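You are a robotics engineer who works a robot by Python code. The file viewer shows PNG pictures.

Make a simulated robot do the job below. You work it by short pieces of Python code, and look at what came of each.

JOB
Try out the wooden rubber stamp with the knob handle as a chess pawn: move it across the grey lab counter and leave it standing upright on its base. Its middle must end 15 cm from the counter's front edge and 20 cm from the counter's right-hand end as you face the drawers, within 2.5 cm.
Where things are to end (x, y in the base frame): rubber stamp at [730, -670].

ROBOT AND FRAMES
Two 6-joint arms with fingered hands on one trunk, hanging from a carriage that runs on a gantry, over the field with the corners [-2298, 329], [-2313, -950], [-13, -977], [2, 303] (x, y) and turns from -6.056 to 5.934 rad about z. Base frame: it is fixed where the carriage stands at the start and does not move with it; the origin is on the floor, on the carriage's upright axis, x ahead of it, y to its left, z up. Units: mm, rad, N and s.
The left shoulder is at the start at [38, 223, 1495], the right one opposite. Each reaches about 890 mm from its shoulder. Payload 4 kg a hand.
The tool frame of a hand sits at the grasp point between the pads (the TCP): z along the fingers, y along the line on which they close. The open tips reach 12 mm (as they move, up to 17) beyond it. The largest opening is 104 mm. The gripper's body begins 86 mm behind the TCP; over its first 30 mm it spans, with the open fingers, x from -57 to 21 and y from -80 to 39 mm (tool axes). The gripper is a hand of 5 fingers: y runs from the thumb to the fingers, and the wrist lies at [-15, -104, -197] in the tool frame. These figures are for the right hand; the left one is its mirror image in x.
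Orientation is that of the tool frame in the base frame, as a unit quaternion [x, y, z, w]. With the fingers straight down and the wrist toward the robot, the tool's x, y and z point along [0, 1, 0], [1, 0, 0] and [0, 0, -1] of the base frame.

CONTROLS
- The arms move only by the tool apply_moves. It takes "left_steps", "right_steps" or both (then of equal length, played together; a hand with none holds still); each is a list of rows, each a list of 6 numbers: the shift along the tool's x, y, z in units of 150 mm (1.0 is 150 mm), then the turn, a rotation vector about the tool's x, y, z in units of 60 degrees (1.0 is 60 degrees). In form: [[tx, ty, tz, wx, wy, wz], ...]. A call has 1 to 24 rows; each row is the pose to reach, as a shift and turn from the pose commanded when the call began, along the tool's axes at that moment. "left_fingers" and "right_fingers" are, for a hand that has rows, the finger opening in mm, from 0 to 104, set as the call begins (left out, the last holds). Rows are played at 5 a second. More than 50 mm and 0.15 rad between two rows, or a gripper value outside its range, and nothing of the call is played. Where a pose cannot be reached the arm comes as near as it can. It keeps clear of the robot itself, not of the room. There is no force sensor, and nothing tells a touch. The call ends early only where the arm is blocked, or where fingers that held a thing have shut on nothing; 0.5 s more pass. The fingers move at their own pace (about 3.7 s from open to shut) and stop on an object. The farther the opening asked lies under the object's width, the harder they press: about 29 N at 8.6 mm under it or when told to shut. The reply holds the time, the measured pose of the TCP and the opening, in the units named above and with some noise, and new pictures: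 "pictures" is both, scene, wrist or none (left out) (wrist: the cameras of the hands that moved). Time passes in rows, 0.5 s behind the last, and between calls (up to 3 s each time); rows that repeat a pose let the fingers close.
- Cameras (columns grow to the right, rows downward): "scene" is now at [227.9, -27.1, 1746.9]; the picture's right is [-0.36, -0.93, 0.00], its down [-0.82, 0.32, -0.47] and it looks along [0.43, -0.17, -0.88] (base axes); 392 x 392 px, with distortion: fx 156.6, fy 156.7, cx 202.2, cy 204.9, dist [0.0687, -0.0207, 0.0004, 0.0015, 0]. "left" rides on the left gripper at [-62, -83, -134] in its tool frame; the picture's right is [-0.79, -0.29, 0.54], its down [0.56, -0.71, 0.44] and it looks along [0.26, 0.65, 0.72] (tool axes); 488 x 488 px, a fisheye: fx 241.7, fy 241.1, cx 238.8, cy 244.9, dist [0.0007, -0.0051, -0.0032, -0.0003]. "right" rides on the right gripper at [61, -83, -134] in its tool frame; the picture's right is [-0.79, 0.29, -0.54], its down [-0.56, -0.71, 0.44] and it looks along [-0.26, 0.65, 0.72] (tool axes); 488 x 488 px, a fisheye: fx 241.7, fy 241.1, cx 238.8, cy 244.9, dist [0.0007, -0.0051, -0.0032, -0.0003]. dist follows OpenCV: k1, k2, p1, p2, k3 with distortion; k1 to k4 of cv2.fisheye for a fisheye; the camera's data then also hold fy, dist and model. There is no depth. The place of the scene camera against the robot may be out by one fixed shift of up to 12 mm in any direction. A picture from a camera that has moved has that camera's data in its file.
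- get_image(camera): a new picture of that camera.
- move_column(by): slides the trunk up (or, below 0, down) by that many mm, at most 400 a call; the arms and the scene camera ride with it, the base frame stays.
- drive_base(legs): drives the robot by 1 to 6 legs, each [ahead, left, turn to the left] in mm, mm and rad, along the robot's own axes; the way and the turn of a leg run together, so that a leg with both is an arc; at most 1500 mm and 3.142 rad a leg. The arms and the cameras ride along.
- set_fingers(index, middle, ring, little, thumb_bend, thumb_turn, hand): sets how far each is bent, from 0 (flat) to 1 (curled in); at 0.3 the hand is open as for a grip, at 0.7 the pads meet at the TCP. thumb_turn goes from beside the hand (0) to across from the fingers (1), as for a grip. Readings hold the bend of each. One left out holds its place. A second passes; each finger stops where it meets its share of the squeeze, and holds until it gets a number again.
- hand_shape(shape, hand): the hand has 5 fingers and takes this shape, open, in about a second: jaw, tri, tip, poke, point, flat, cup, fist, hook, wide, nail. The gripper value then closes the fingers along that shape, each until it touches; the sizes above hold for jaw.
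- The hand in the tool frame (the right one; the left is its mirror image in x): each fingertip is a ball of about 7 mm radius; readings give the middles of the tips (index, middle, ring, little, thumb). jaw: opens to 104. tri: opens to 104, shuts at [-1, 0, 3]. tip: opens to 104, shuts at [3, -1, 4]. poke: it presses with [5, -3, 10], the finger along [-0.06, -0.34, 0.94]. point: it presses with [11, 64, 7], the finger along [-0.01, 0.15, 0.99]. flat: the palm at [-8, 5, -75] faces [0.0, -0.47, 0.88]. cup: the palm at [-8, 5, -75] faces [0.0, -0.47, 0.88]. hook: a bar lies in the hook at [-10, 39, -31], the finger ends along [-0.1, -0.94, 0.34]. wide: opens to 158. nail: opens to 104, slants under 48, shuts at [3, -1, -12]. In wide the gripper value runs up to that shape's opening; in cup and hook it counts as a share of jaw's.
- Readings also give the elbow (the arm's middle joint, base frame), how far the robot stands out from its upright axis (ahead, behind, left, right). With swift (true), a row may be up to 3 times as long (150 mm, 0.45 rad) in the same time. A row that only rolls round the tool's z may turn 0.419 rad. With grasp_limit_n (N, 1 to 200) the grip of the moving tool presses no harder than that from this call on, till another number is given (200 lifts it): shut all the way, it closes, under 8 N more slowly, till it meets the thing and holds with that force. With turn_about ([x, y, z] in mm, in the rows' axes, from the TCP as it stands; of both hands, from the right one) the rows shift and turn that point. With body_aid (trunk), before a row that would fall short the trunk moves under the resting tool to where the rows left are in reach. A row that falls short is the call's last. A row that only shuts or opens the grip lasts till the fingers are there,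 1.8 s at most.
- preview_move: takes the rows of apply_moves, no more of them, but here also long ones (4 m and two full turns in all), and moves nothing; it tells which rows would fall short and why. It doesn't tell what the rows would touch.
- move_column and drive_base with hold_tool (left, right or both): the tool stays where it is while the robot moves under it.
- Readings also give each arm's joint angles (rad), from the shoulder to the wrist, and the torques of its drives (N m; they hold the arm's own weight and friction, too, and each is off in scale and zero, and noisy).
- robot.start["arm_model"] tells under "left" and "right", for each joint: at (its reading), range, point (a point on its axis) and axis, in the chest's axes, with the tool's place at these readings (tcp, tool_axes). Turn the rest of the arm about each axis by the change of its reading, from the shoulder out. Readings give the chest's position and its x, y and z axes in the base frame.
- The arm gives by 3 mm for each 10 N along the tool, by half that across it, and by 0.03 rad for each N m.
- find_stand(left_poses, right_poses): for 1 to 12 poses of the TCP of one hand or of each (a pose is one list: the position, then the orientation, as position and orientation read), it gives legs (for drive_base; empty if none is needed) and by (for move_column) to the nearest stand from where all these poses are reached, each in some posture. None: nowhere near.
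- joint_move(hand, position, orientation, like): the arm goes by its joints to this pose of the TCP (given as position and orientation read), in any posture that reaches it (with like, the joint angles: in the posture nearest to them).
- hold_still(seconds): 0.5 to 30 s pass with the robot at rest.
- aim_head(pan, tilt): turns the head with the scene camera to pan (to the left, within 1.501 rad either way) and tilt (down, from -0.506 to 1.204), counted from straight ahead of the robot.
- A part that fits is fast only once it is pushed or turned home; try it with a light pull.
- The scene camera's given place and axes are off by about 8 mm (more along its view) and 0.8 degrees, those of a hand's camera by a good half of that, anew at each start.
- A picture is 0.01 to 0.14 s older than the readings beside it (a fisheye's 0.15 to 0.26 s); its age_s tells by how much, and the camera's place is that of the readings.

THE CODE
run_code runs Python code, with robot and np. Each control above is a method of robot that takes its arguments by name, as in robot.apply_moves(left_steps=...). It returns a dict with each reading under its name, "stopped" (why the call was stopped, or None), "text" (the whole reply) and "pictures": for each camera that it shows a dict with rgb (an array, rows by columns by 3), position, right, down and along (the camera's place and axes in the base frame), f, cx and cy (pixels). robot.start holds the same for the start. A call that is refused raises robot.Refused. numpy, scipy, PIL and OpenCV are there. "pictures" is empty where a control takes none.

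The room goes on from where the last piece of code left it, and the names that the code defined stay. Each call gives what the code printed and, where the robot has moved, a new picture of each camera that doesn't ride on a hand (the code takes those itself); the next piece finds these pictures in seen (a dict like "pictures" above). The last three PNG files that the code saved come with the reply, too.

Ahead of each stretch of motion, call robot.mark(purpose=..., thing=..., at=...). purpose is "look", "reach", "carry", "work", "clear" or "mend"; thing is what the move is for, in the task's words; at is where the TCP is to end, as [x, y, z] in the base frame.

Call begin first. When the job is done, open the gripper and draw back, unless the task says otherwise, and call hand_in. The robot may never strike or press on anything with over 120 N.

Request:
begin()

```text
The code runs in /workdir/runs/start0.
t: 0.0
left_position: [591.6, 426.4, 1123.7]
left_orientation: [0.707, 0.707, 0.0, 0.0]
left_grip_width: 103.9
left_shape: jaw
left_bend: [0.3, 0.3, 0.3, 0.3, 0.3, 0.98]
left_fingertips: [[-10.6, 58.7, 2.5], [8.9, 59.0, 3.6], [31.0, 59.1, 0.2], [54.9, 56.0, -17.3], [0.1, -59.4, 2.0]]
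left_joint angles: [0.421, 0.422, 0.0, 1.566, 0.422, -1.34, -0.002]
left_joint torques: [10.27, 7.32, 0.53, 5.9, -0.61, 0.89, 0.13]
left_elbow: [196.6, 364.6, 1219.3]
right_position: [422.6, -456.4, 1124.0]
right_orientation: [0.707, 0.707, 0.0, 0.001]
right_grip_width: 103.7
right_shape: jaw
right_bend: [0.3, 0.3, 0.3, 0.3, 0.3, 0.98]
right_fingertips: [[10.7, 57.4, 2.9], [-10.1, 58.2, 4.0], [-30.7, 58.5, -0.1], [-55.2, 55.5, -18.1], [0.8, -58.8, 1.6]]
right_joint angles: [-0.489, 1.276, 0.0, 2.107, 0.62, -0.771, 0.773]
right_joint torques: [6.52, 12.53, -0.2, 3.39, -1.24, 0.59, -0.02]
right_elbow: [19.5, -554.3, 1394.0]
trunk travel left (down, up): [-668.0, 132.0]
robot x, y, heading: [-3.1, 2.1, 0.003]
stands out: [670.0, 94.0, 487.0, 629.0]
chest position: [-1.1, -0.2, 1495.3]
chest axes: [[1.0, 0.0, 0.0], [0.0, 1.0, 0.0], [0.0, 0.0, 1.0]]
head pan, tilt: [-0.372, 1.086]
at 0 s; pictures: scene
```

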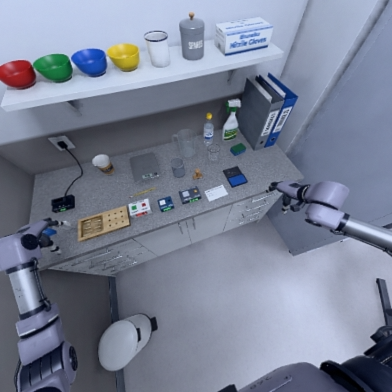

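```python
import cv2, json
from PIL import Image
s=robot.start
print(s.keys())
print({k:v for k,v in s['pictures']['scene'].items() if k!='rgb'})
print(json.dumps(s['arm_model'],default=lambda o:np.asarray(o).tolist()))
def save(p,name,box=None,k=3):
    im=p['rgb'] if isinstance(p,dict) else p
    if box: im=im[box[1]:box[3],box[0]:box[2]]
    im=cv2.resize(im,None,fx=k,fy=k,interpolation=cv2.INTER_CUBIC)
    Image.fromarray(im).save(name)
p0=s['pictures']['scene']
save(p0,'a.png',None,3)
r=robot.get_image(camera='right'); print(r.keys()); 
pr=r['pictures']['right']; print({k:v for k,v in pr.items() if k!='rgb'})
save(pr,'b.png',None,2)
r=robot.get_image(camera='left'); pl=r['pictures']['left']
save(pl,'c.png',None,2)
```

```text
dict_keys(['stopped', 'text', 't', 'left_position', 'left_orientation', 'left_grip_width', 'left_shape', 'left_bend', 'left_fingertips', 'left_joint angles', 'left_joint torques', 'left_elbow', 'right_position', 'right_orientation', 'right_grip_width', 'right_shape', 'right_bend', 'right_fingertips', 'right_joint angles', 'right_joint torques', 'right_elbow', 'trunk travel left (down, up)', 'robot x, y, heading', 'stands out', 'chest position', 'chest axes', 'head pan, tilt', 'pictures', 'arm_model'])
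{'position': array([ 227.9,  -27.1, 1746.9]), 'right': array([-0.3628, -0.9319,  0.    ]), 'down': array([-0.8242,  0.3209, -0.4666]), 'along': array([ 0.4348, -0.1693, -0.8845]), 'f': 156.6, 'cx': 202.2, 'cy': 204.9, 'fy': 156.7, 'dist': array([ 0.0687, -0.0207,  0.0004,  0.0015,  0.    ]), 'model': 'radial', 'age_s': 0.087}
{"left": {"at": [0.4208, 0.42237, 0.0, 1.56591, 0.4222, -1.34111, -0.00157], "range": [[-1.15192, 2.96706], [-0.40143, 2.56563], [0.0, 0.0], [0.03491, 2.51327], [-2.86234, 2.86234], [-2.00713, 2.00713], [-3.00197, 3.00197]], "point": [[40.0, 152.4, 0.0], [40.0, 223.0, 0.0], [78.5, 265.3, -85.9], [195.8, 364.0, -274.1], [297.4, 376.6, -259.4], [489.4, 439.6, -174.6], [522.5, 439.7, -218.5]], "axis": [[0.0, -1.0, 0.0], [0.9128, 0.0, 0.4084], [0.0, 0.0, 0.0], [0.1674, -0.9122, -0.3741], [-0.9146, -0.002, -0.4044], [0.0019, -1.0, 0.0008], [-0.602, -0.0005, 0.7985]], "slides": [false, false, false, false, false, false, false], "tcp": [593.9, 424.7, -371.8], "tool_axes": [[-0.0005, 1.0, 0.0002], [1.0, 0.0005, 0.0002], [0.0002, 0.0002, -1.0]]}, "right": {"at": [-0.48869, 1.27531, 0.0, 2.10644, 0.61977, -0.77178, 0.77388], "range": [[-1.15192, 2.96706], [-0.40143, 2.56563], [0.0, 0.0], [0.03491, 2.51327], [-2.86234, 2.86234], [-2.00713, 2.00713], [-3.00197, 3.00197]], "point": [[40.0, -152.3, 0.0], [40.0, -223.0, 0.0], [25.9, -321.8, -26.5], [19.7, -552.2, -102.7], [111.7, -528.8, -143.6], [320.8, -471.0, -174.5], [353.9, -471.0, -218.5]], "axis": [[0.0, -1.0, 0.0], [-0.883, 0.0, 0.4694], [0.0, 0.0, 0.0], [0.4491, -0.2913, 0.8447], [0.8291, 0.4882, -0.2724], [0.559, -0.715, 0.4199], [0.6014, 0.0009, -0.799]], "slides": [false, false, false, false, false, false, false], "tcp": [425.1, -455.8, -371.8], "tool_axes": [[-0.0008, 1.0, 0.0006], [1.0, 0.0008, -0.0006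], [-0.0006, 0.0006, -1.0]]}}
dict_keys(['stopped', 'text', 'taken', 'pictures'])
{'position': array([ 340.3, -394.1, 1258.4]), 'right': array([ 0.2871, -0.7886,  0.5438]), 'down': array([-0.7069, -0.5575, -0.4353]), 'along': array([ 0.6465, -0.2594, -0.7174]), 'f': 241.7, 'cx': 238.8, 'cy': 244.9, 'fy': 241.1, 'dist': array([ 0.0007, -0.0051, -0.0032, -0.0003]), 'model': 'fisheye', 'age_s': 0.21}
at 0 s; pictures: a.png, b.png, c.png
```

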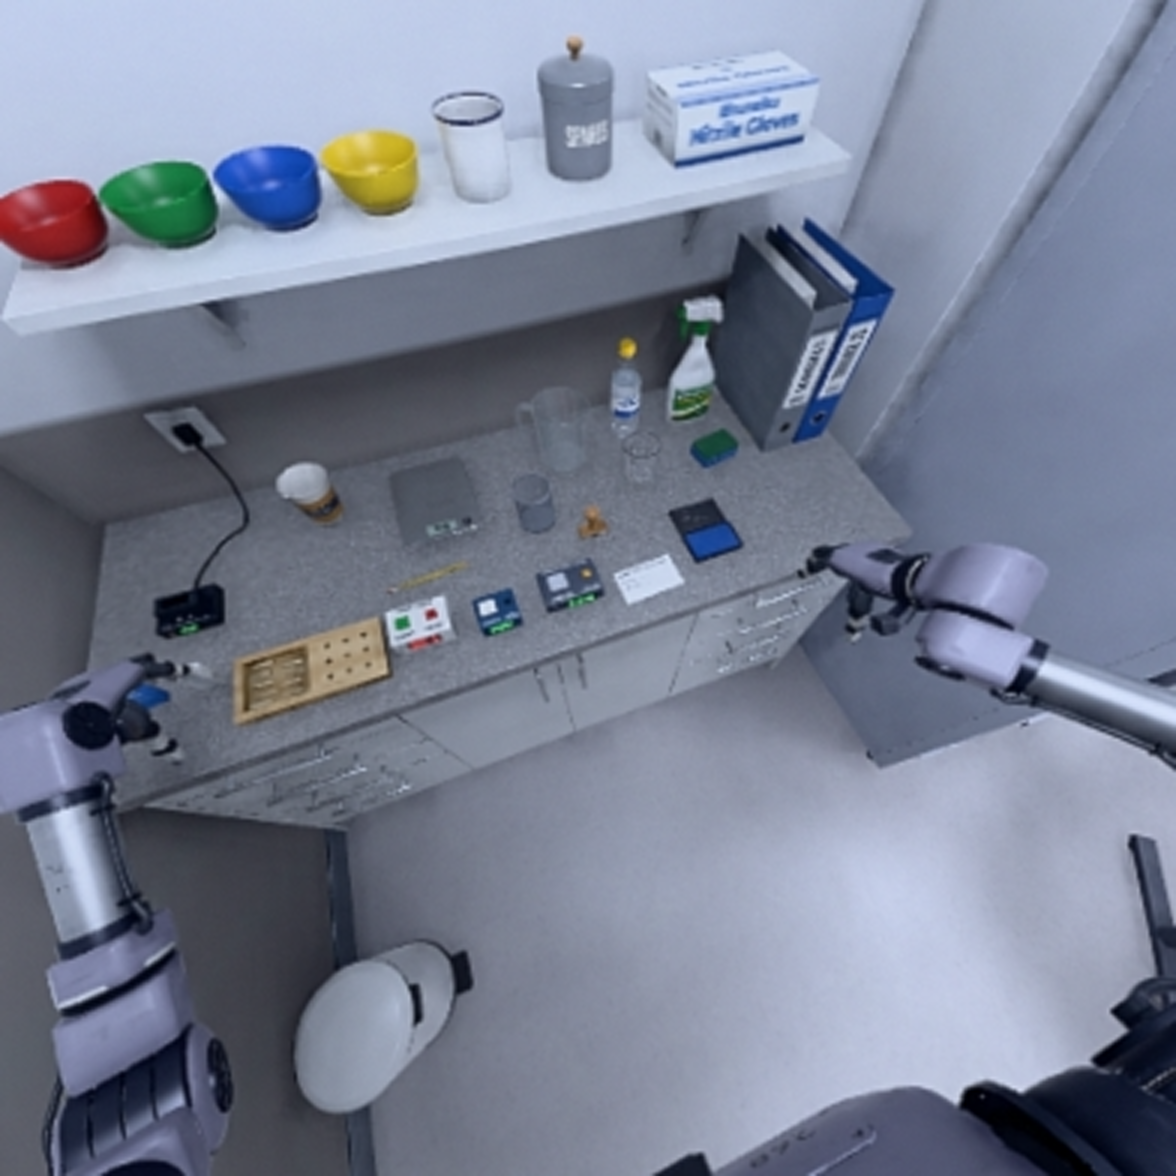

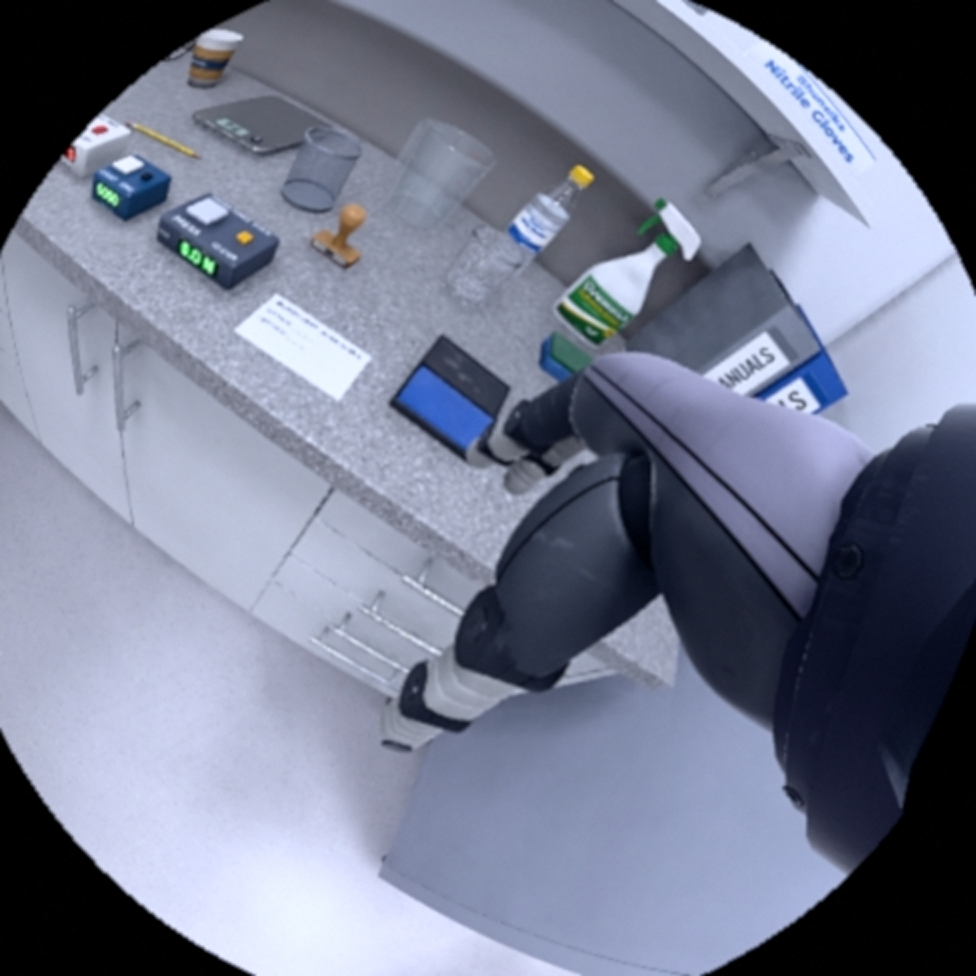

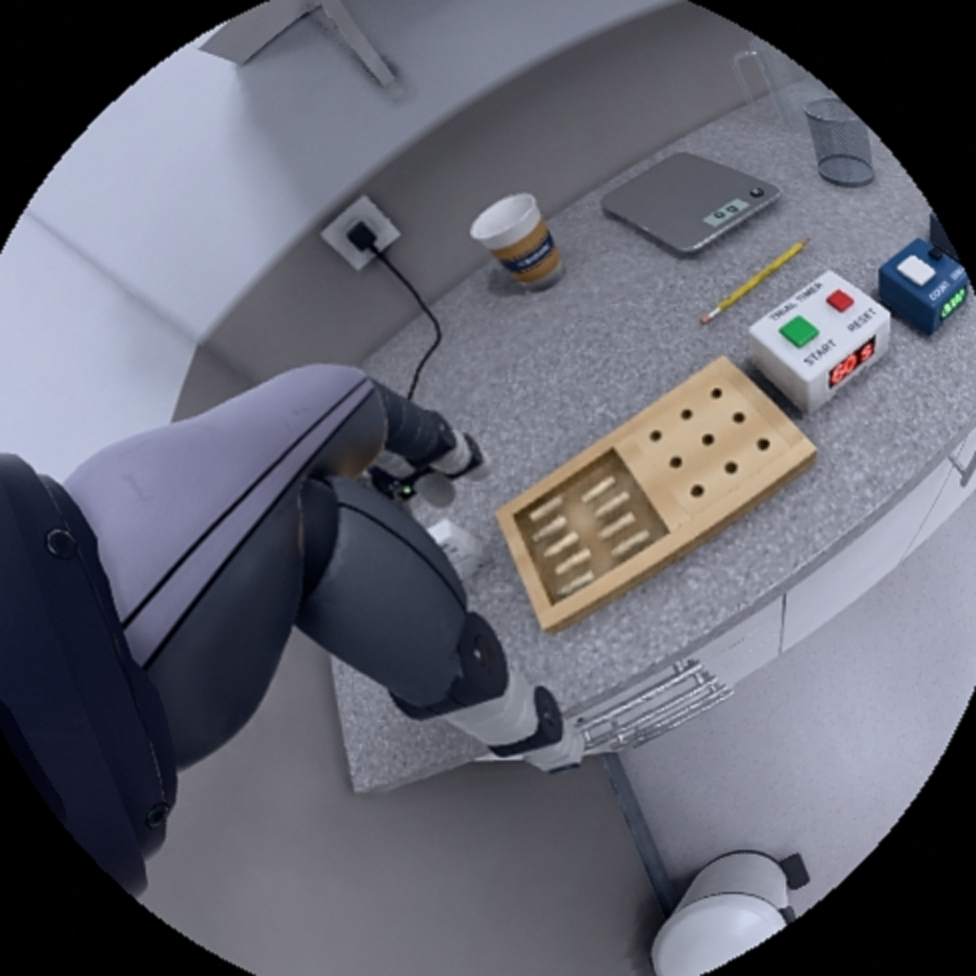

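```python
def ray(p,u,v):
    K=np.array([[p['f'],0,p['cx']],[0,p['fy'],p['cy']],[0,0,1.]])
    pt=np.array([[[u,v]]],float)
    if p['model']=='fisheye':
        x=(u-p['cx'])/p['f'];y=(v-p['cy'])/p['fy'];td=np.hypot(x,y);t=td;k=p['dist']
        for _ in range(30): t=td/(1+k[0]*t**2+k[1]*t**4+k[2]*t**6+k[3]*t**8)
        d=np.array([np.sin(t)*x/td,np.sin(t)*y/td,np.cos(t)])
    else:
        q=cv2.undistortPoints(pt,K,np.array(p['dist']))[0,0]; d=np.array([q[0],q[1],1])
    w=d[0]*p['right']+d[1]*p['down']+d[2]*p['along']
    return np.array(p['position'],float),w/np.linalg.norm(w)
def proj(p,P):
    P=np.atleast_2d(np.array(P,float))-p['position']
    c=np.stack([P@p['right'],P@p['down'],P@p['along']],1)
    if p['model']=='fisheye':
        r=np.hypot(c[:,0],c[:,1]);t=np.arctan2(r,c[:,2]);k=p['dist']
        td=t*(1+k[0]*t**2+k[1]*t**4+k[2]*t**6+k[3]*t**8)
        return np.stack([p['cx']+p['f']*td*c[:,0]/r,p['cy']+p['fy']*td*c[:,1]/r],1)
    K=np.array([[p['f'],0,p['cx']],[0,p['fy'],p['cy']],[0,0,1.]])
    return cv2.projectPoints(c,np.zeros(3),np.zeros(3),K,np.array(p['dist']))[0][:,0]
def tri(*rs):
    A=np.zeros((3,3));b=np.zeros(3)
    for o,d in rs:
        M=np.eye(3)-np.outer(d,d);A+=M;b+=M@o
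    X=np.linalg.solve(A,b)
    return X.round(1),[round(float(np.linalg.norm(np.cross(X-o,d))),1) for o,d in rs]
def onz(p,u,v,z):
    o,d=ray(p,u,v);return (o+d*(z-o[2])/d[2]).round(1)
def avg(cam,n=5):
    ps=[robot.get_image(camera=cam)['pictures'][cam] for _ in range(n)]
    p=dict(ps[-1]);p['rgb']=np.mean([q['rgb'] for q in ps],0).astype(np.uint8);return p
def grid(p,name,box,k,step=10,pts=None):
    im=p['rgb'][box[1]:box[3],box[0]:box[2]]
    im=cv2.resize(im,None,fx=k,fy=k,interpolation=cv2.INTER_CUBIC).copy()
    f=lambda u,v:(int((u-box[0]+.5)*k),int((v-box[1]+.5)*k))
    for u in range(-(-box[0]//step)*step,box[2],step):
        x=f(u,0)[0];cv2.line(im,(x,0),(x,10),(255,0,0),1);cv2.putText(im,str(u),(x-12,24),0,.45,(255,0,0),1)
        for v in range(-(-box[1]//step)*step,box[3],step):
            cv2.circle(im,f(u,v),1,(255,0,0),-1)
    for v in range(-(-box[1]//step)*step,box[3],step):
        y=f(0,v)[1];cv2.line(im,(0,y),(10,y),(255,0,0),1);cv2.putText(im,str(v),(12,y+4),0,.45,(255,0,0),1)
    if pts is not None:
        for u,v in pts: cv2.circle(im,f(u,v),2,(0,255,0),-1)
    Image.fromarray(im).save(name)
p0=avg('scene');pr=avg('right')
grid(p0,'a.png',(165,145,255,215),12)
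grid(pr,'b.png',(130,80,210,150),13)
grid(pr,'c.png',(100,130,280,250),6)
```

```text
at 0 s; pictures: a.png, b.png, c.png
```

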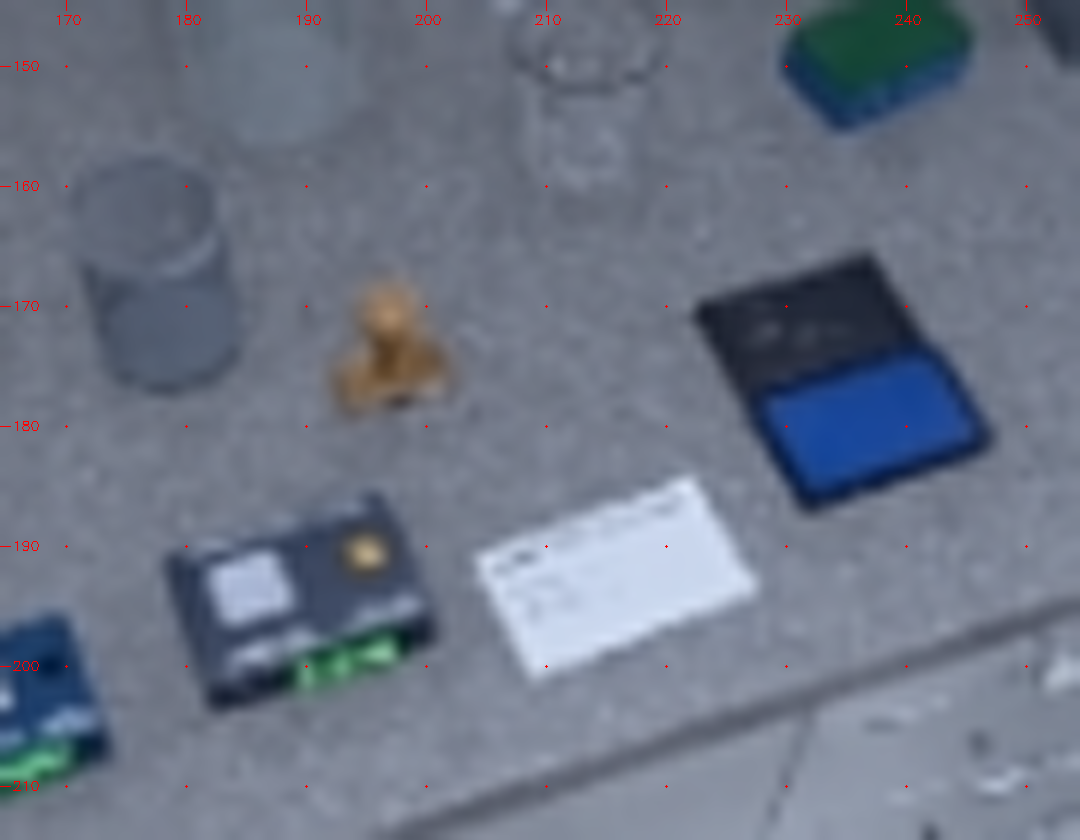

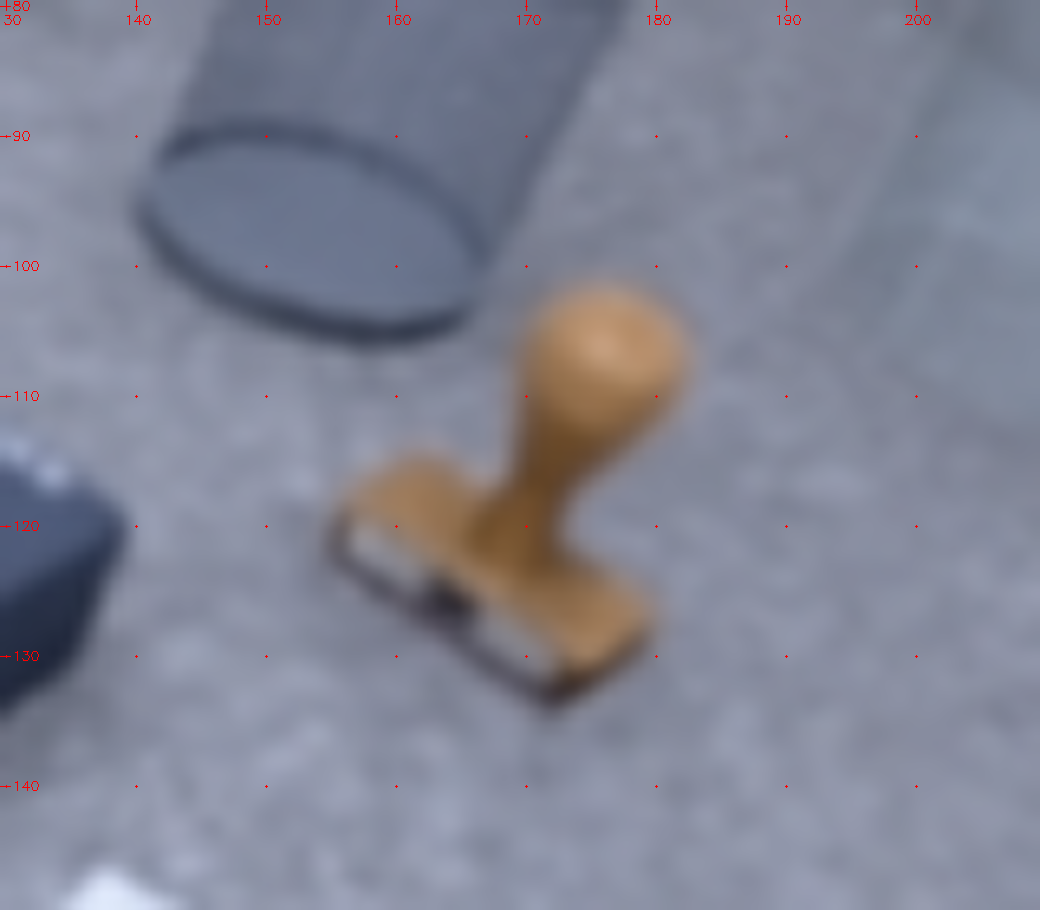

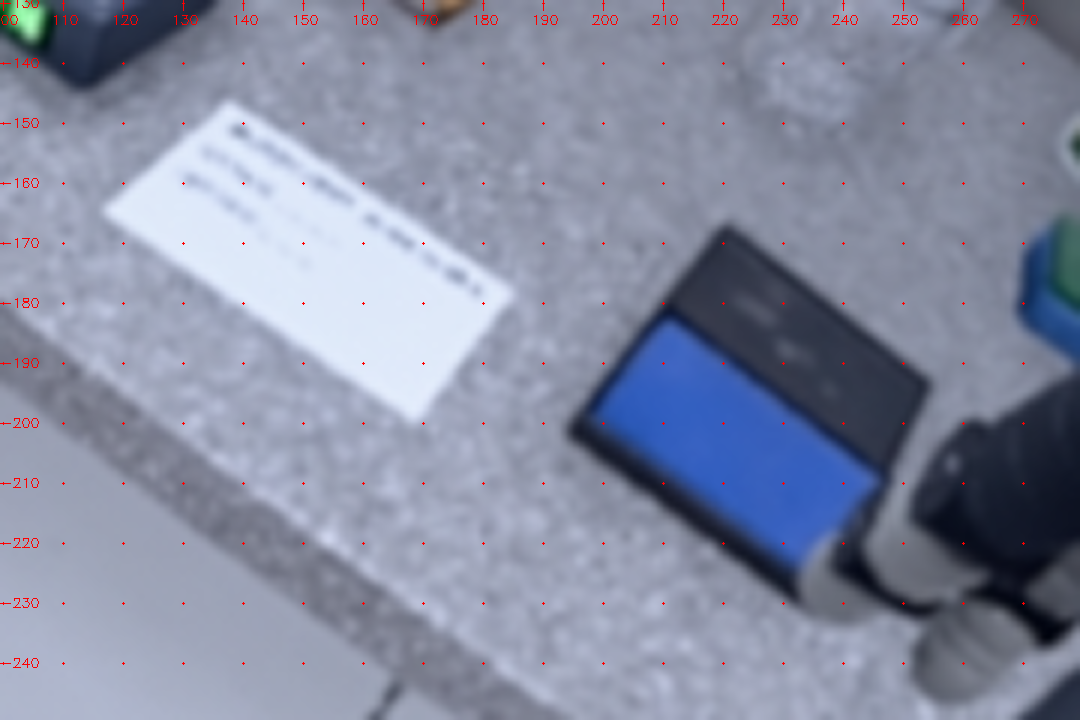

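```python
prs={'knob':((196.8,170.2),(176.2,107.3)),'label':((197.7,178),(164,126)),
'c1':((203.8,190.8),(137.5,145.8)),'c2':((222,184),(185.5,178.5)),'c3':((227.8,193.5),(168.8,200.5)),'c4':((209,201.5),(116.3,164.5)),
'pad1':((222.3,170),(220.5,166.5)),'pad2':((237,165.3),(254.8,193.3)),'pad3':((231.8,187.3),(194,202)),'ybtn':((195,190.5),(122,118.5))}
for k,(a,b) in prs.items(): print(k,tri(ray(p0,*a),ray(pr,*b)))
grid(p0,'a.png',(220,110,330,220),10)
grid(pr,'b.png',(220,240,360,360),8)
```

```text
knob (array([ 845.9, -229. ,  971.9]), [5.9, 5.9])
label (array([ 827.6, -227.5,  918.2]), [4.3, 4.3])
c1 (array([ 720.7, -228.6,  915.1]), [5.8, 5.8])
c2 (array([ 729.4, -357.3,  909.6]), [6.6, 6.6])
c3 (array([ 648.2, -360. ,  913.7]), [6.5, 6.5])
c4 (array([ 640.6, -231.8,  915.1]), [2.8, 2.8])
pad1 (array([ 829.7, -403.3,  916.4]), [6.3, 6.3])
pad2 (array([ 832.9, -513.8,  912.5]), [7.4, 7.4])
pad3 (array([ 679.7, -401.6,  916.8]), [6.3, 6.3])
ybtn (array([ 718.6, -170.9,  954.7]), [5.2, 5.2])
at 0 s; pictures: a.png, b.png
```

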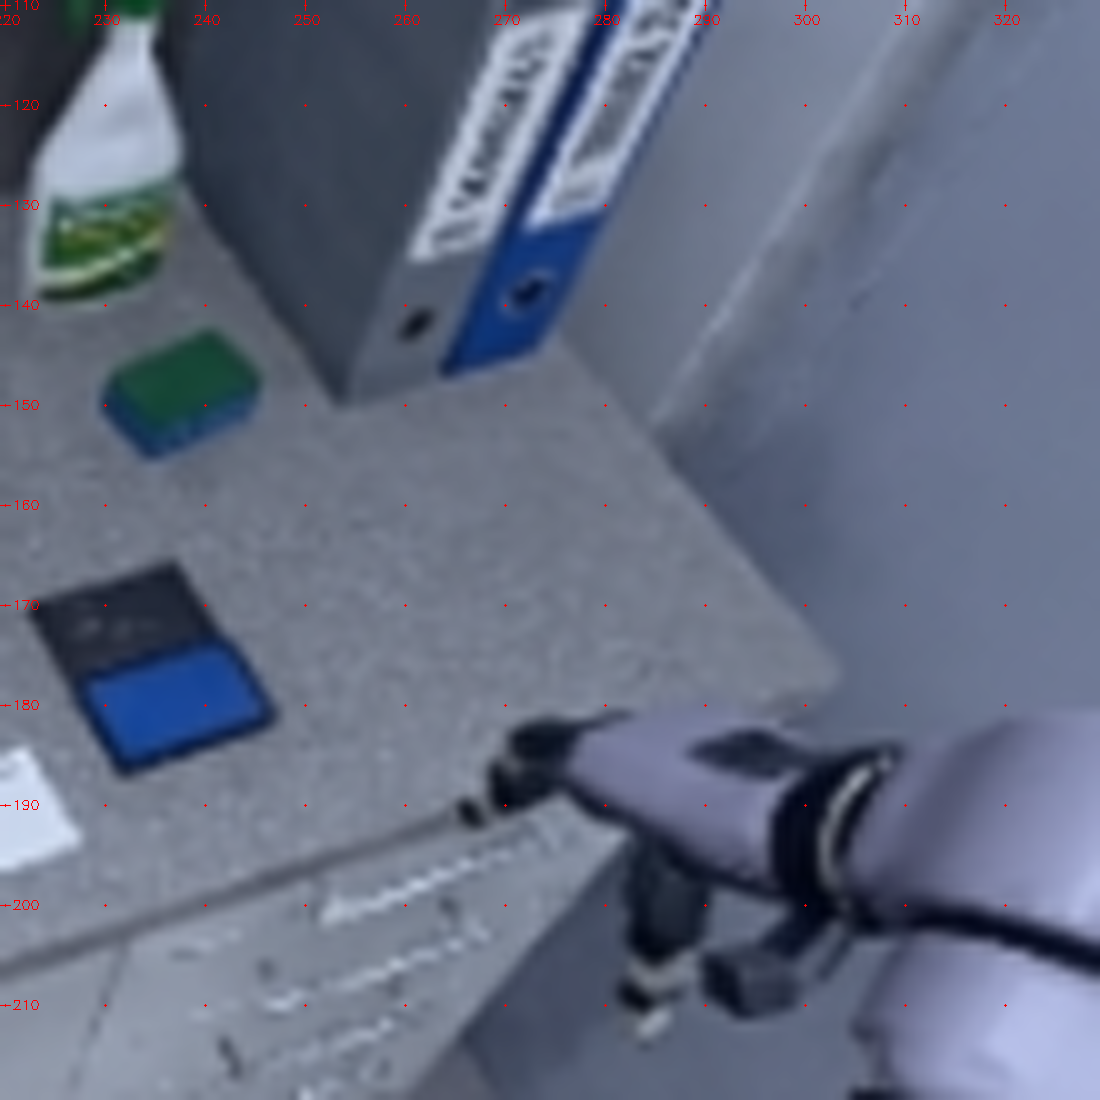

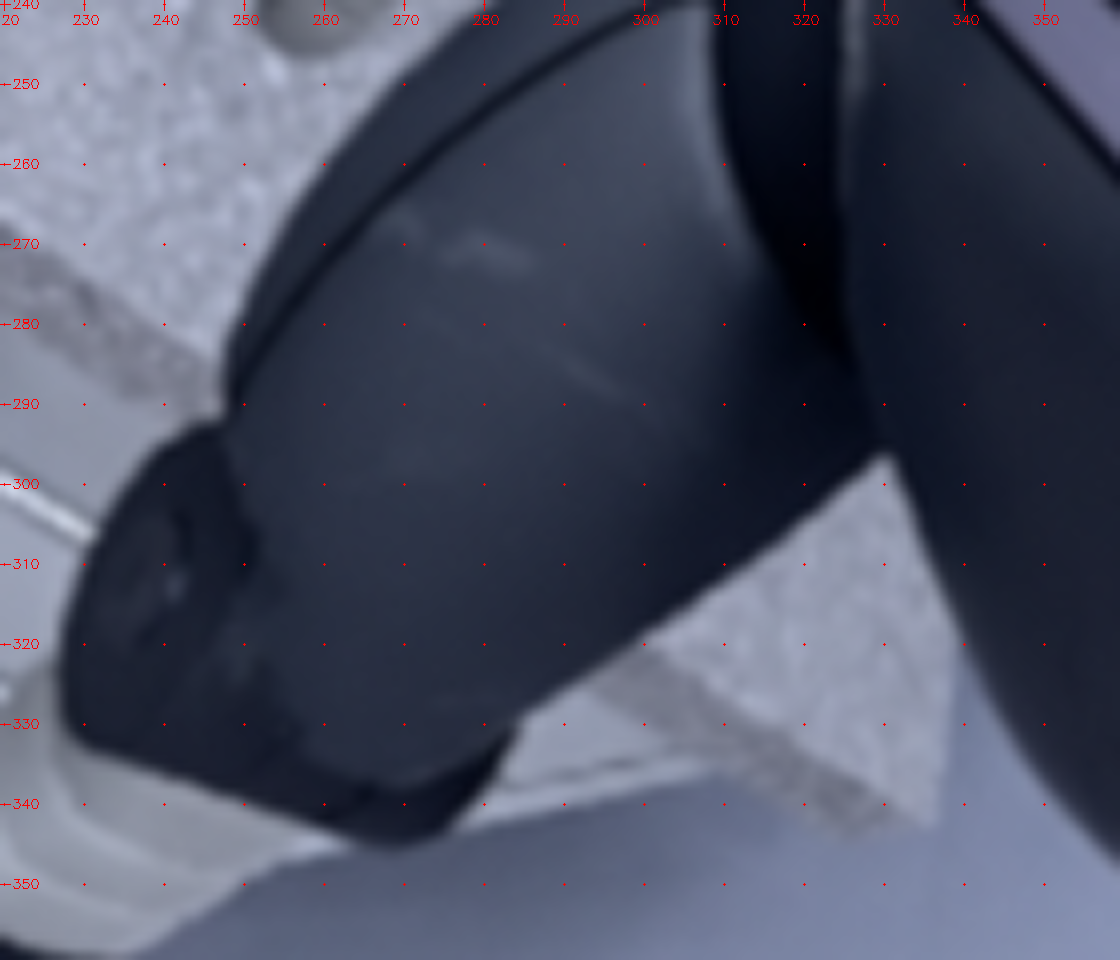

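```python
print('corner',tri(ray(p0,304,177),ray(pr,336,343)))
for z in (900,912):
    print(z,'right cam edge',[onz(pr,*q,z).tolist() for q in [(100,180),(150,216),(193,249),(220,267),(302,320.5),(336,343),(339,322)]])
    print(z,'scene edge',[onz(p0,*q,z).tolist() for q in [(220,204.5),(265,190.3),(304,177),(284.5,152.5),(275,142)]])
    print('binder',onz(p0,253.7,150.3,z),onz(p0,273,144.7,z),'sponge',onz(p0,235,155.5,z),'glass',onz(p0,212.7,157,z),onz(pr,235,143,z),'pencup',onz(pr,153.5,97.5,z),onz(p0,178.6,172,z))
    print('stamp bottom',onz(pr,154.8,123,z),onz(pr,172,134.5,z),onz(pr,179,129.5,z))
print('shelf corner',tri(ray(p0,283,52),ray(pr,434,111)))
print('binder top',tri(ray(p0,297,96.5),ray(pr,423,197)))
print('glass rim',tri(ray(p0,213.5,148),ray(pr,247,123)))
print('pencup rim',tri(ray(p0,176.6,162.5),ray(pr,165,70)))
print('bottlecap',tri(ray(p0,208.7,116),ray(pr,290,88.5)))
grid(pr,'a.png',(200,0,488,220),4,20)
grid(p0,'b.png',(160,0,392,200),5,20)
```

```text
corner (array([ 625.9, -950.2,  833. ]), [2.9, 2.9])
900 right cam edge [[597.0, -226.8, 900.0], [596.8, -346.5, 900.0], [590.7, -445.0, 900.0], [590.7, -505.7, 900.0], [587.8, -728.2, 900.0], [582.2, -860.2, 900.0], [644.7, -864.4, 900.0]]
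900 scene edge [[607.3, -291.6, 900.0], [597.3, -598.7, 900.0], [595.1, -885.0, 900.0], [827.3, -897.1, 900.0], [944.7, -894.3, 900.0]]
binder [ 929.9 -706.6  900. ] [ 926.  -865.5  900. ] sponge [ 935.2 -557.5  900. ] glass [ 981.6 -401.9  900. ] [ 988.4 -391.   900. ] pencup [ 938.1 -114.5  900. ] [ 940.1 -130.9  900. ]
stamp bottom [ 835.8 -194.7  900. ] [ 836.1 -250.9  900. ] [ 872.3 -251.2  900. ]
912 right cam edge [[588.4, -232.4, 912.0], [588.2, -348.0, 912.0], [582.3, -443.3, 912.0], [582.3, -502.0, 912.0], [579.5, -717.0, 912.0], [574.1, -844.6, 912.0], [634.5, -848.7, 912.0]]
912 scene edge [[601.9, -287.9, 912.0], [592.1, -590.6, 912.0], [589.9, -872.8, 912.0], [818.8, -884.8, 912.0], [934.5, -882.0, 912.0]]
binder [ 920. -697.  912.] [ 916.1 -853.6  912. ] sponge [ 925.2 -549.9  912. ] glass [ 971.  -396.6  912. ] [ 966.7 -391.1  912. ] pencup [ 918.1 -123.8  912. ] [ 930.  -129.4  912. ]
stamp bottom [ 819.2 -201.4  912. ] [ 819.5 -255.7  912. ] [ 854.4 -256.   912. ]
shelf corner (array([1004.4, -717.9, 1401.7]), [8.8, 8.8])
binder top (array([ 938.8, -875.3, 1217.6]), [1.2, 1.2])
glass rim (array([ 961.8, -387.9,  994.2]), [8.0, 8.0])
pencup rim (array([ 917.9, -124.4, 1008.2]), [5.9, 5.9])
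bottlecap (array([1117.5, -414.1, 1111.8]), [4.2, 4.2])
at 0 s; pictures: a.png, b.png
```

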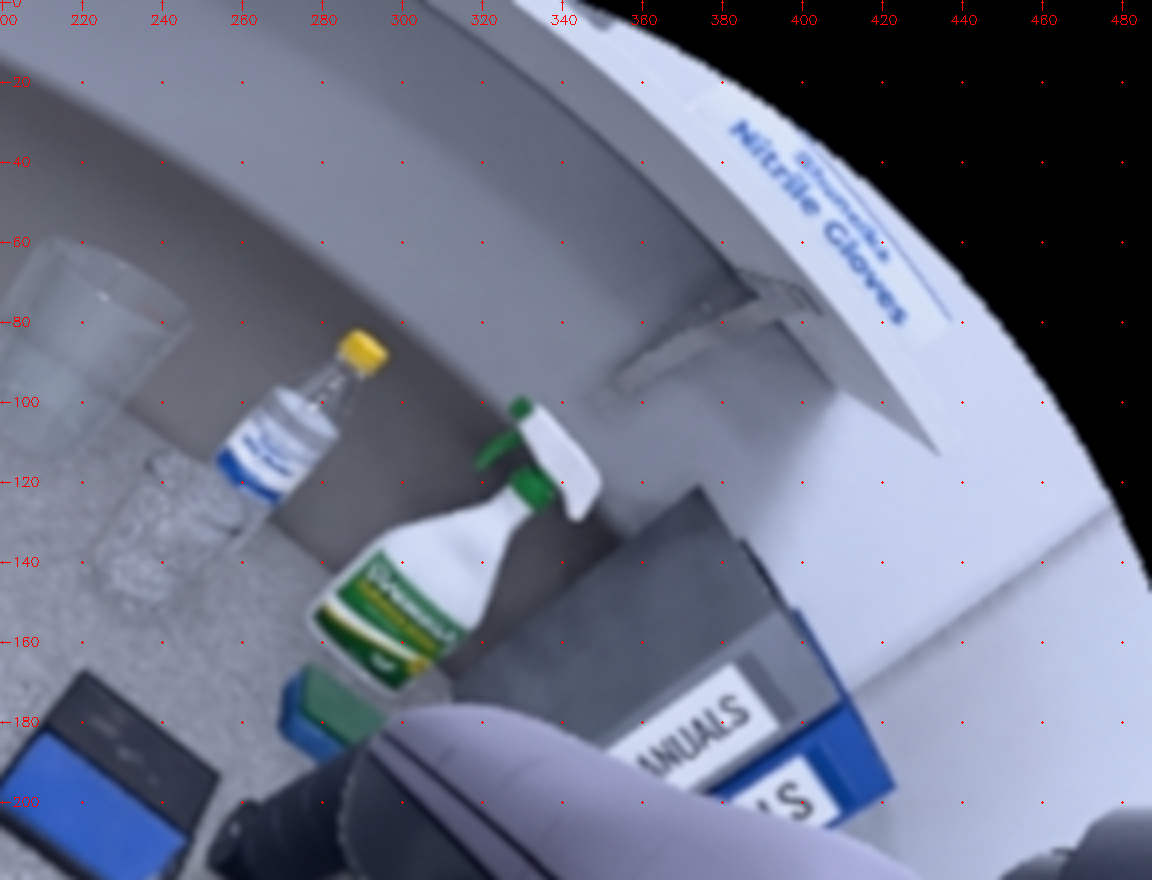

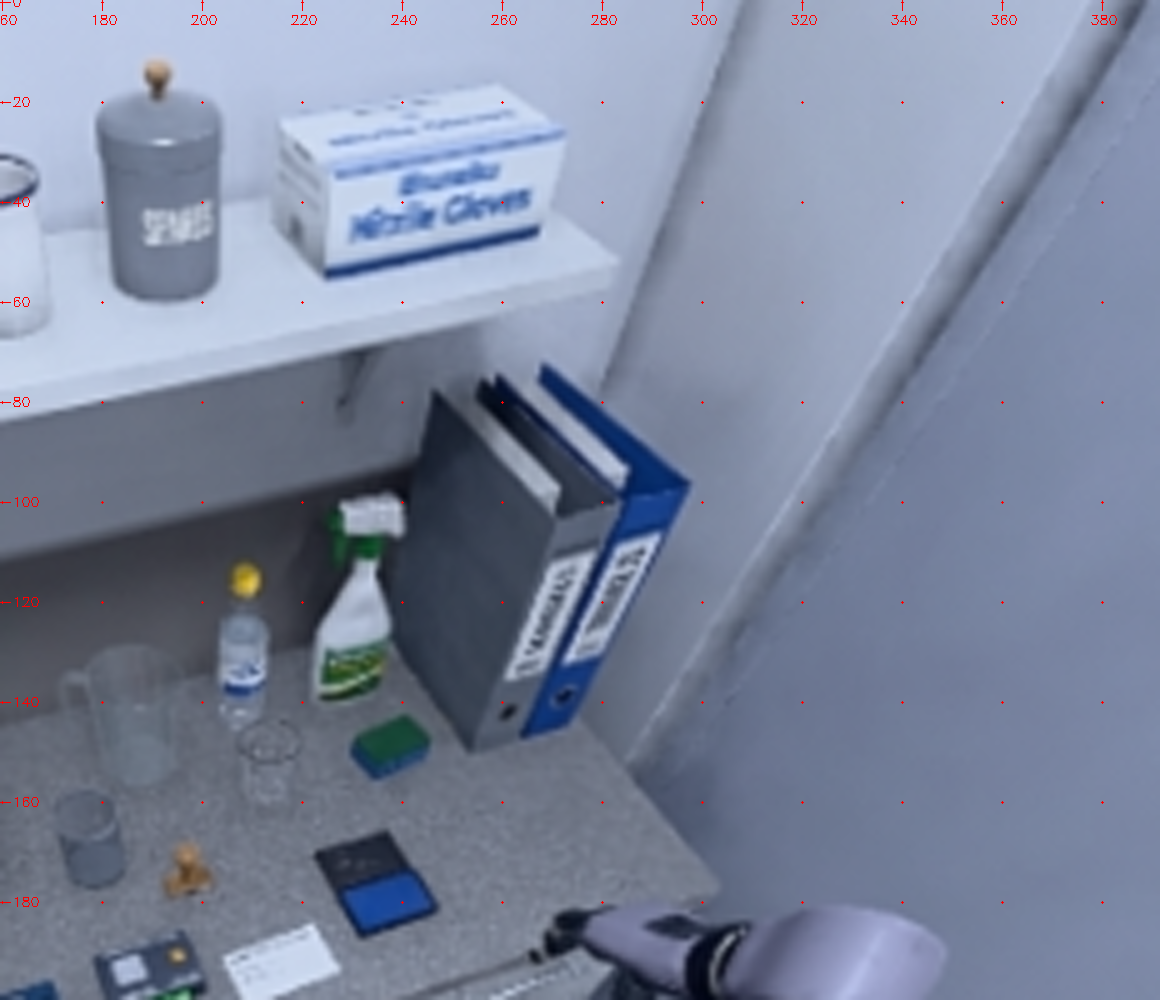

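```python
from scipy.spatial.transform import Rotation as R, Slerp
from scipy.optimize import least_squares
R0=R.from_matrix(np.array([[0,1,0],[1,0,0],[0,0,-1.]]).T)
def ori(yaw=0,tilt=0): return R.from_euler('z',yaw,degrees=True)*R.from_euler('y',-tilt,degrees=True)*R0
print('door floor',onz(p0,293,255,0),onz(p0,267,215,0),onz(p0,350,236,0),'left wall',onz(p0,115,278,0),onz(p0,124,385,0),'bin',onz(p0,120,345,400))
for t in (0,10,20):
    q=ori(0,t).as_quat().tolist()
    print(t,robot.find_stand(right_poses=[[850,-228,960]+q,[850,-228,1040]+q,[730,-670,960]+q,[730,-670,1050]+q]))
am=s['arm_model']['right']
def fk(q):
    Rm=np.eye(3);t=np.zeros(3);el=None
    for i in range(7):
        if i==3: el=Rm@np.array(am['point'][3])+t
        a=np.array(am['axis'][i]);p=np.array(am['point'][i])
        Ri=R.from_rotvec(a*(q[i]-am['at'][i])).as_matrix()
        t=t+Rm@(p-Ri@p);Rm=Rm@Ri
    return Rm@np.array(am['tcp'])+t,Rm@np.array(am['tool_axes']).T,el
idx=[0,1,3,4,5,6];rg=np.array(am['range'])[idx]
def ik(P,Ro,st,q0=None):
    Rb=R.from_euler('z',st[2]);c=np.array([st[0],st[1],st[3]])
    Pl=Rb.inv().apply(np.array(P)-c);Rl=(Rb.inv()*Ro)
    def f(x):
        q=np.zeros(7);q[idx]=x;p,m,_=fk(q)
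        return np.r_[p-Pl,300*(R.from_matrix(m)*Rl.inv()).as_rotvec()]
    r=least_squares(f,np.array(am['at'])[idx] if q0 is None else q0,bounds=(rg[:,0],rg[:,1]))
    q=np.zeros(7);q[idx]=r.x
    return r.x.round(2),round(float(np.linalg.norm(r.fun)),1),(Rb.apply(fk(q)[2])+c).round()
for st in [(-8,-200,.6,1395),(-8,-200,.8,1395),(-8,-150,.9,1495),(-8,-200,.7,1370)]:
    print(st)
    for P,y,t in [([850,-228,962],0,0),([850,-228,962],10,0),([850,-228,962],10,8),([730,-670,962],0,0),([730,-670,962],-20,0),([730,-670,962],-20,8)]:
        print('  ',P,y,t,*ik(P,ori(y,t),st))
```

```text
door floor [  183.3 -1036.6     0. ] [  675.4 -1039.      0. ] [  141.5 -1729.5     0. ] left wall [638.6 740.7   0. ] [-136.   754.4    0. ] bin [137.1 574.9 400. ]
0 {'stopped': None, 'text': 'legs: None\nby: None', 'legs': None, 'by': None, 'pictures': {}}
10 {'stopped': None, 'text': 'legs: [[-1.8, -150.0, 0.0], [0.0, 0.0, 0.262]]\nby: -300.0', 'legs': [[-1.8, -150.0, 0.0], [0.0, 0.0, 0.262]], 'by': -300.0, 'pictures': {}}
20 {'stopped': None, 'text': 'legs: [[-2.6, -225.0, 0.0], [0.0, 0.0, 0.262]]\nby: -300.0', 'legs': [[-2.6, -225.0, 0.0], [0.0, 0.0, 0.262]], 'by': -300.0, 'pictures': {}}
(-8, -200, 0.6, 1395)
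   [850, -228, 962] 0 0 [ 0.92  0.29  0.47 -0.11 -0.82  0.47] 0.0 [ 438. -283. 1220.]
   [850, -228, 962] 10 0 [ 0.91  0.32  0.51  0.07 -0.81  0.2 ] 0.0 [ 440. -293. 1219.]
   [850, -228, 962] 10 8 [ 0.74  0.32  0.76  0.03 -0.76  0.29] 0.0 [ 412. -313. 1174.]
   [730, -670, 962] 0 0 [-0.3   1.24  1.12  1.24 -0.52  0.25] 0.0 [ 331. -632. 1279.]
   [730, -670, 962] -20 0 [-0.3   1.18  1.19  0.77 -0.66  0.92] 0.0 [ 323. -629. 1261.]
   [730, -670, 962] -20 8 [-0.45  1.19  1.24  0.44 -0.51  1.29] 0.0 [ 308. -641. 1266.]
(-8, -200, 0.8, 1395)
   [850, -228, 962] 0 0 [ 0.57  0.55  0.92  0.12 -1.01  0.57] 0.0 [ 438. -321. 1166.]
   [850, -228, 962] 10 0 [ 0.56  0.59  0.95  0.28 -0.97  0.36] 0.0 [ 440. -333. 1168.]
   [850, -228, 962] 10 8 [ 0.43  0.59  1.07  0.2  -0.85  0.48] 0.0 [ 419. -357. 1148.]
   [730, -670, 962] 0 0 [-1.07  1.35  0.87  0.27  0.28  1.79] 8.6 [ 386. -597. 1333.]
   [730, -670, 962] -20 0 [-1.13  1.42  0.86 -0.32  0.13  2.74] 14.5 [ 399. -589. 1345.]
   [730, -670, 962] -20 8 [-1.1   1.39  0.9  -0.62 -0.06  3.  ] 23.3 [ 393. -593. 1339.]
(-8, -150, 0.9, 1495)
   [850, -228, 962] 0 0 [ 0.45  0.65  0.63  0.27 -0.66  0.57] 0.0 [ 446. -273. 1262.]
   [850, -228, 962] 10 0 [ 0.44  0.68  0.64  0.48 -0.63  0.27] 0.0 [ 450. -282. 1267.]
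   [850, -228, 962] 10 8 [ 0.29  0.68  0.78  0.33 -0.49  0.48] 0.0 [ 426. -309. 1247.]
   [730, -670, 962] 0 0 [-0.36  0.97  0.12 -0.38  0.58  1.75] 34.3 [ 388. -466. 1301.]
   [730, -670, 962] -20 0 [-0.29  1.07  0.38  1.73 -0.35 -0.09] 6.2 [ 417. -458. 1327.]
   [730, -670, 962] -20 8 [-0.51  1.    0.6   1.14 -0.07  0.65] 0.0 [ 378. -488. 1318.]
(-8, -200, 0.7, 1370)
   [850, -228, 962] 0 0 [ 0.73  0.43  0.84  0.03 -1.03  0.49] 0.0 [ 435. -305. 1157.]
   [850, -228, 962] 10 0 [ 0.72  0.46  0.87  0.18 -1.01  0.28] 0.0 [ 437. -317. 1157.]
   [850, -228, 962] 10 8 [ 0.58  0.47  1.02  0.13 -0.9   0.37] 0.0 [ 415. -338. 1130.]
   [730, -670, 962] 0 0 [-1.02  1.68  0.95  2.86 -0.24 -0.61] 9.6 [ 424. -575. 1364.]
   [730, -670, 962] -20 0 [-0.95  1.51  1.16  0.93 -0.26  1.42] 22.5 [ 389. -606. 1334.]
   [730, -670, 962] -20 8 [-1.08  1.51  0.95 -0.61 -0.03  3.  ] 22.6 [ 384. -610. 1333.]
at 0 s; pictures: scene
```

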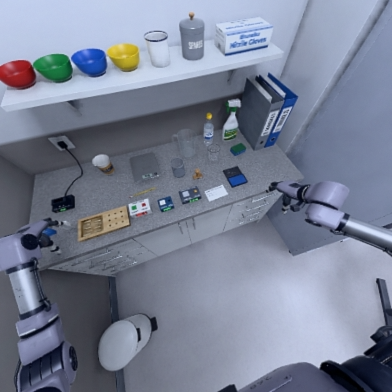

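```python
for st in [(-12,-290,.6,1385),(-12,-290,.65,1385),(-12,-260,.6,1385),(-12,-300,.7,1405)]:
    print(st)
    for P,y,t in [([855,-228,958],10,5),([855,-228,1040],10,5),([855,-228,958],15,0),([730,-670,958],-10,5),([730,-670,1040],-10,5),([730,-670,958],10,5),([730,-670,1040],10,5),([690,-650,1100],-10,5)]:
        print('  ',P,y,t,*ik(P,ori(y,t),st))
```

```text
(-12, -290, 0.6, 1385)
   [855, -228, 958] 10 5 [ 1.09  0.18  0.15 -0.22 -0.54  0.45] 6.9 [ 441. -325. 1255.]
   [855, -228, 1040] 10 5 [ 0.99  0.2   0.63 -0.12 -0.93  0.34] 0.0 [ 431. -338. 1225.]
   [855, -228, 958] 15 0 [ 1.11  0.2   0.18 -0.05 -0.64  0.22] 17.3 [ 446. -329. 1262.]
   [730, -670, 958] -10 5 [-0.34  1.14  1.41  0.51 -0.65  1.06] 0.0 [ 308. -720. 1239.]
   [730, -670, 1040] -10 5 [-0.53  1.46  1.49  0.69 -0.62  1.27] 26.5 [ 346. -730. 1338.]
   [730, -670, 958] 10 5 [-0.4   1.24  1.36  0.98 -0.41  0.47] 0.0 [ 317. -729. 1269.]
   [730, -670, 1040] 10 5 [-0.55  1.53  1.39  1.27 -0.36  0.51] 31.3 [ 356. -725. 1357.]
   [690, -650, 1100] -10 5 [-0.32  1.45  1.63  0.76 -0.97  1.15] 74.7 [ 353. -724. 1335.]
(-12, -290, 0.65, 1385)
   [855, -228, 958] 10 5 [ 1.    0.24  0.32 -0.15 -0.64  0.41] 0.0 [ 441. -327. 1230.]
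   [855, -228, 1040] 10 5 [ 0.92  0.26  0.76 -0.07 -0.99  0.34] 0.0 [ 433. -343. 1206.]
   [855, -228, 958] 15 0 [ 1.1   0.25  0.19 -0.01 -0.65  0.21] 8.8 [ 454. -324. 1260.]
   [730, -670, 958] -10 5 [-0.65  1.33  1.41  0.43 -0.47  1.46] 0.0 [ 336. -725. 1301.]
   [730, -670, 1040] -10 5 [-0.58  1.47  1.42  0.73 -0.59  1.27] 47.1 [ 367. -712. 1340.]
   [730, -670, 958] 10 5 [-0.75  1.4   1.34  0.72 -0.13  1.01] 0.0 [ 346. -724. 1322.]
   [730, -670, 1040] 10 5 [-0.89  1.8   1.1   2.86 -0.24 -0.7 ] 46.7 [ 422. -661. 1412.]
   [690, -650, 1100] -10 5 [-0.33  1.46  1.55  0.81 -0.97  1.13] 97.1 [ 375. -706. 1339.]
(-12, -260, 0.6, 1385)
   [855, -228, 958] 10 5 [ 1.03  0.22  0.26 -0.12 -0.6   0.35] 0.0 [ 441. -313. 1240.]
   [855, -228, 1040] 10 5 [ 0.93  0.25  0.75 -0.05 -0.98  0.29] 0.0 [ 429. -330. 1209.]
   [855, -228, 958] 15 0 [ 1.1   0.24  0.19  0.01 -0.65  0.15] 10.3 [ 450. -313. 1261.]
   [730, -670, 958] -10 5 [-0.4   1.19  1.35  0.58 -0.56  1.05] 0.0 [ 310. -698. 1256.]
   [730, -670, 1040] -10 5 [-0.56  1.48  1.4   0.78 -0.54  1.18] 31.8 [ 348. -699. 1342.]
   [730, -670, 958] 10 5 [-0.43  1.28  1.29  1.17 -0.36  0.32] 0.0 [ 322. -701. 1282.]
   [730, -670, 1040] 10 5 [-0.62  1.61  1.27  1.77 -0.29  0.1 ] 31.5 [ 368. -687. 1378.]
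   [690, -650, 1100] -10 5 [-0.32  1.47  1.51  0.88 -0.89  1.03] 83.6 [ 355. -694. 1343.]
(-12, -300, 0.7, 1405)
   [855, -228, 958] 10 5 [ 1.    0.27  0.24 -0.16 -0.56  0.46] 0.0 [ 447. -325. 1250.]
   [855, -228, 1040] 10 5 [ 0.86  0.3   0.77 -0.06 -0.96  0.38] 0.0 [ 434. -349. 1214.]
   [855, -228, 958] 15 0 [ 1.06  0.29  0.19 -0.   -0.62  0.23] 9.6 [ 456. -325. 1269.]
   [730, -670, 958] -10 5 [-0.75  1.32  1.37  0.3  -0.41  1.65] 0.0 [ 350. -723. 1322.]
   [730, -670, 1040] -10 5 [-0.71  1.47  1.37  0.61 -0.48  1.47] 53.4 [ 383. -706. 1359.]
   [730, -670, 958] 10 5 [-0.79  1.34  1.28  0.48 -0.08  1.24] 0.0 [ 352. -723. 1328.]
   [730, -670, 1040] 10 5 [-0.91  1.75  1.09  2.86 -0.21 -0.72] 48.9 [ 431. -662. 1418.]
   [690, -650, 1100] -10 5 [-0.45  1.46  1.52  0.75 -0.9   1.25] 108.7 [ 390. -700. 1356.]
at 0 s; pictures: none, as the robot has not moved
```

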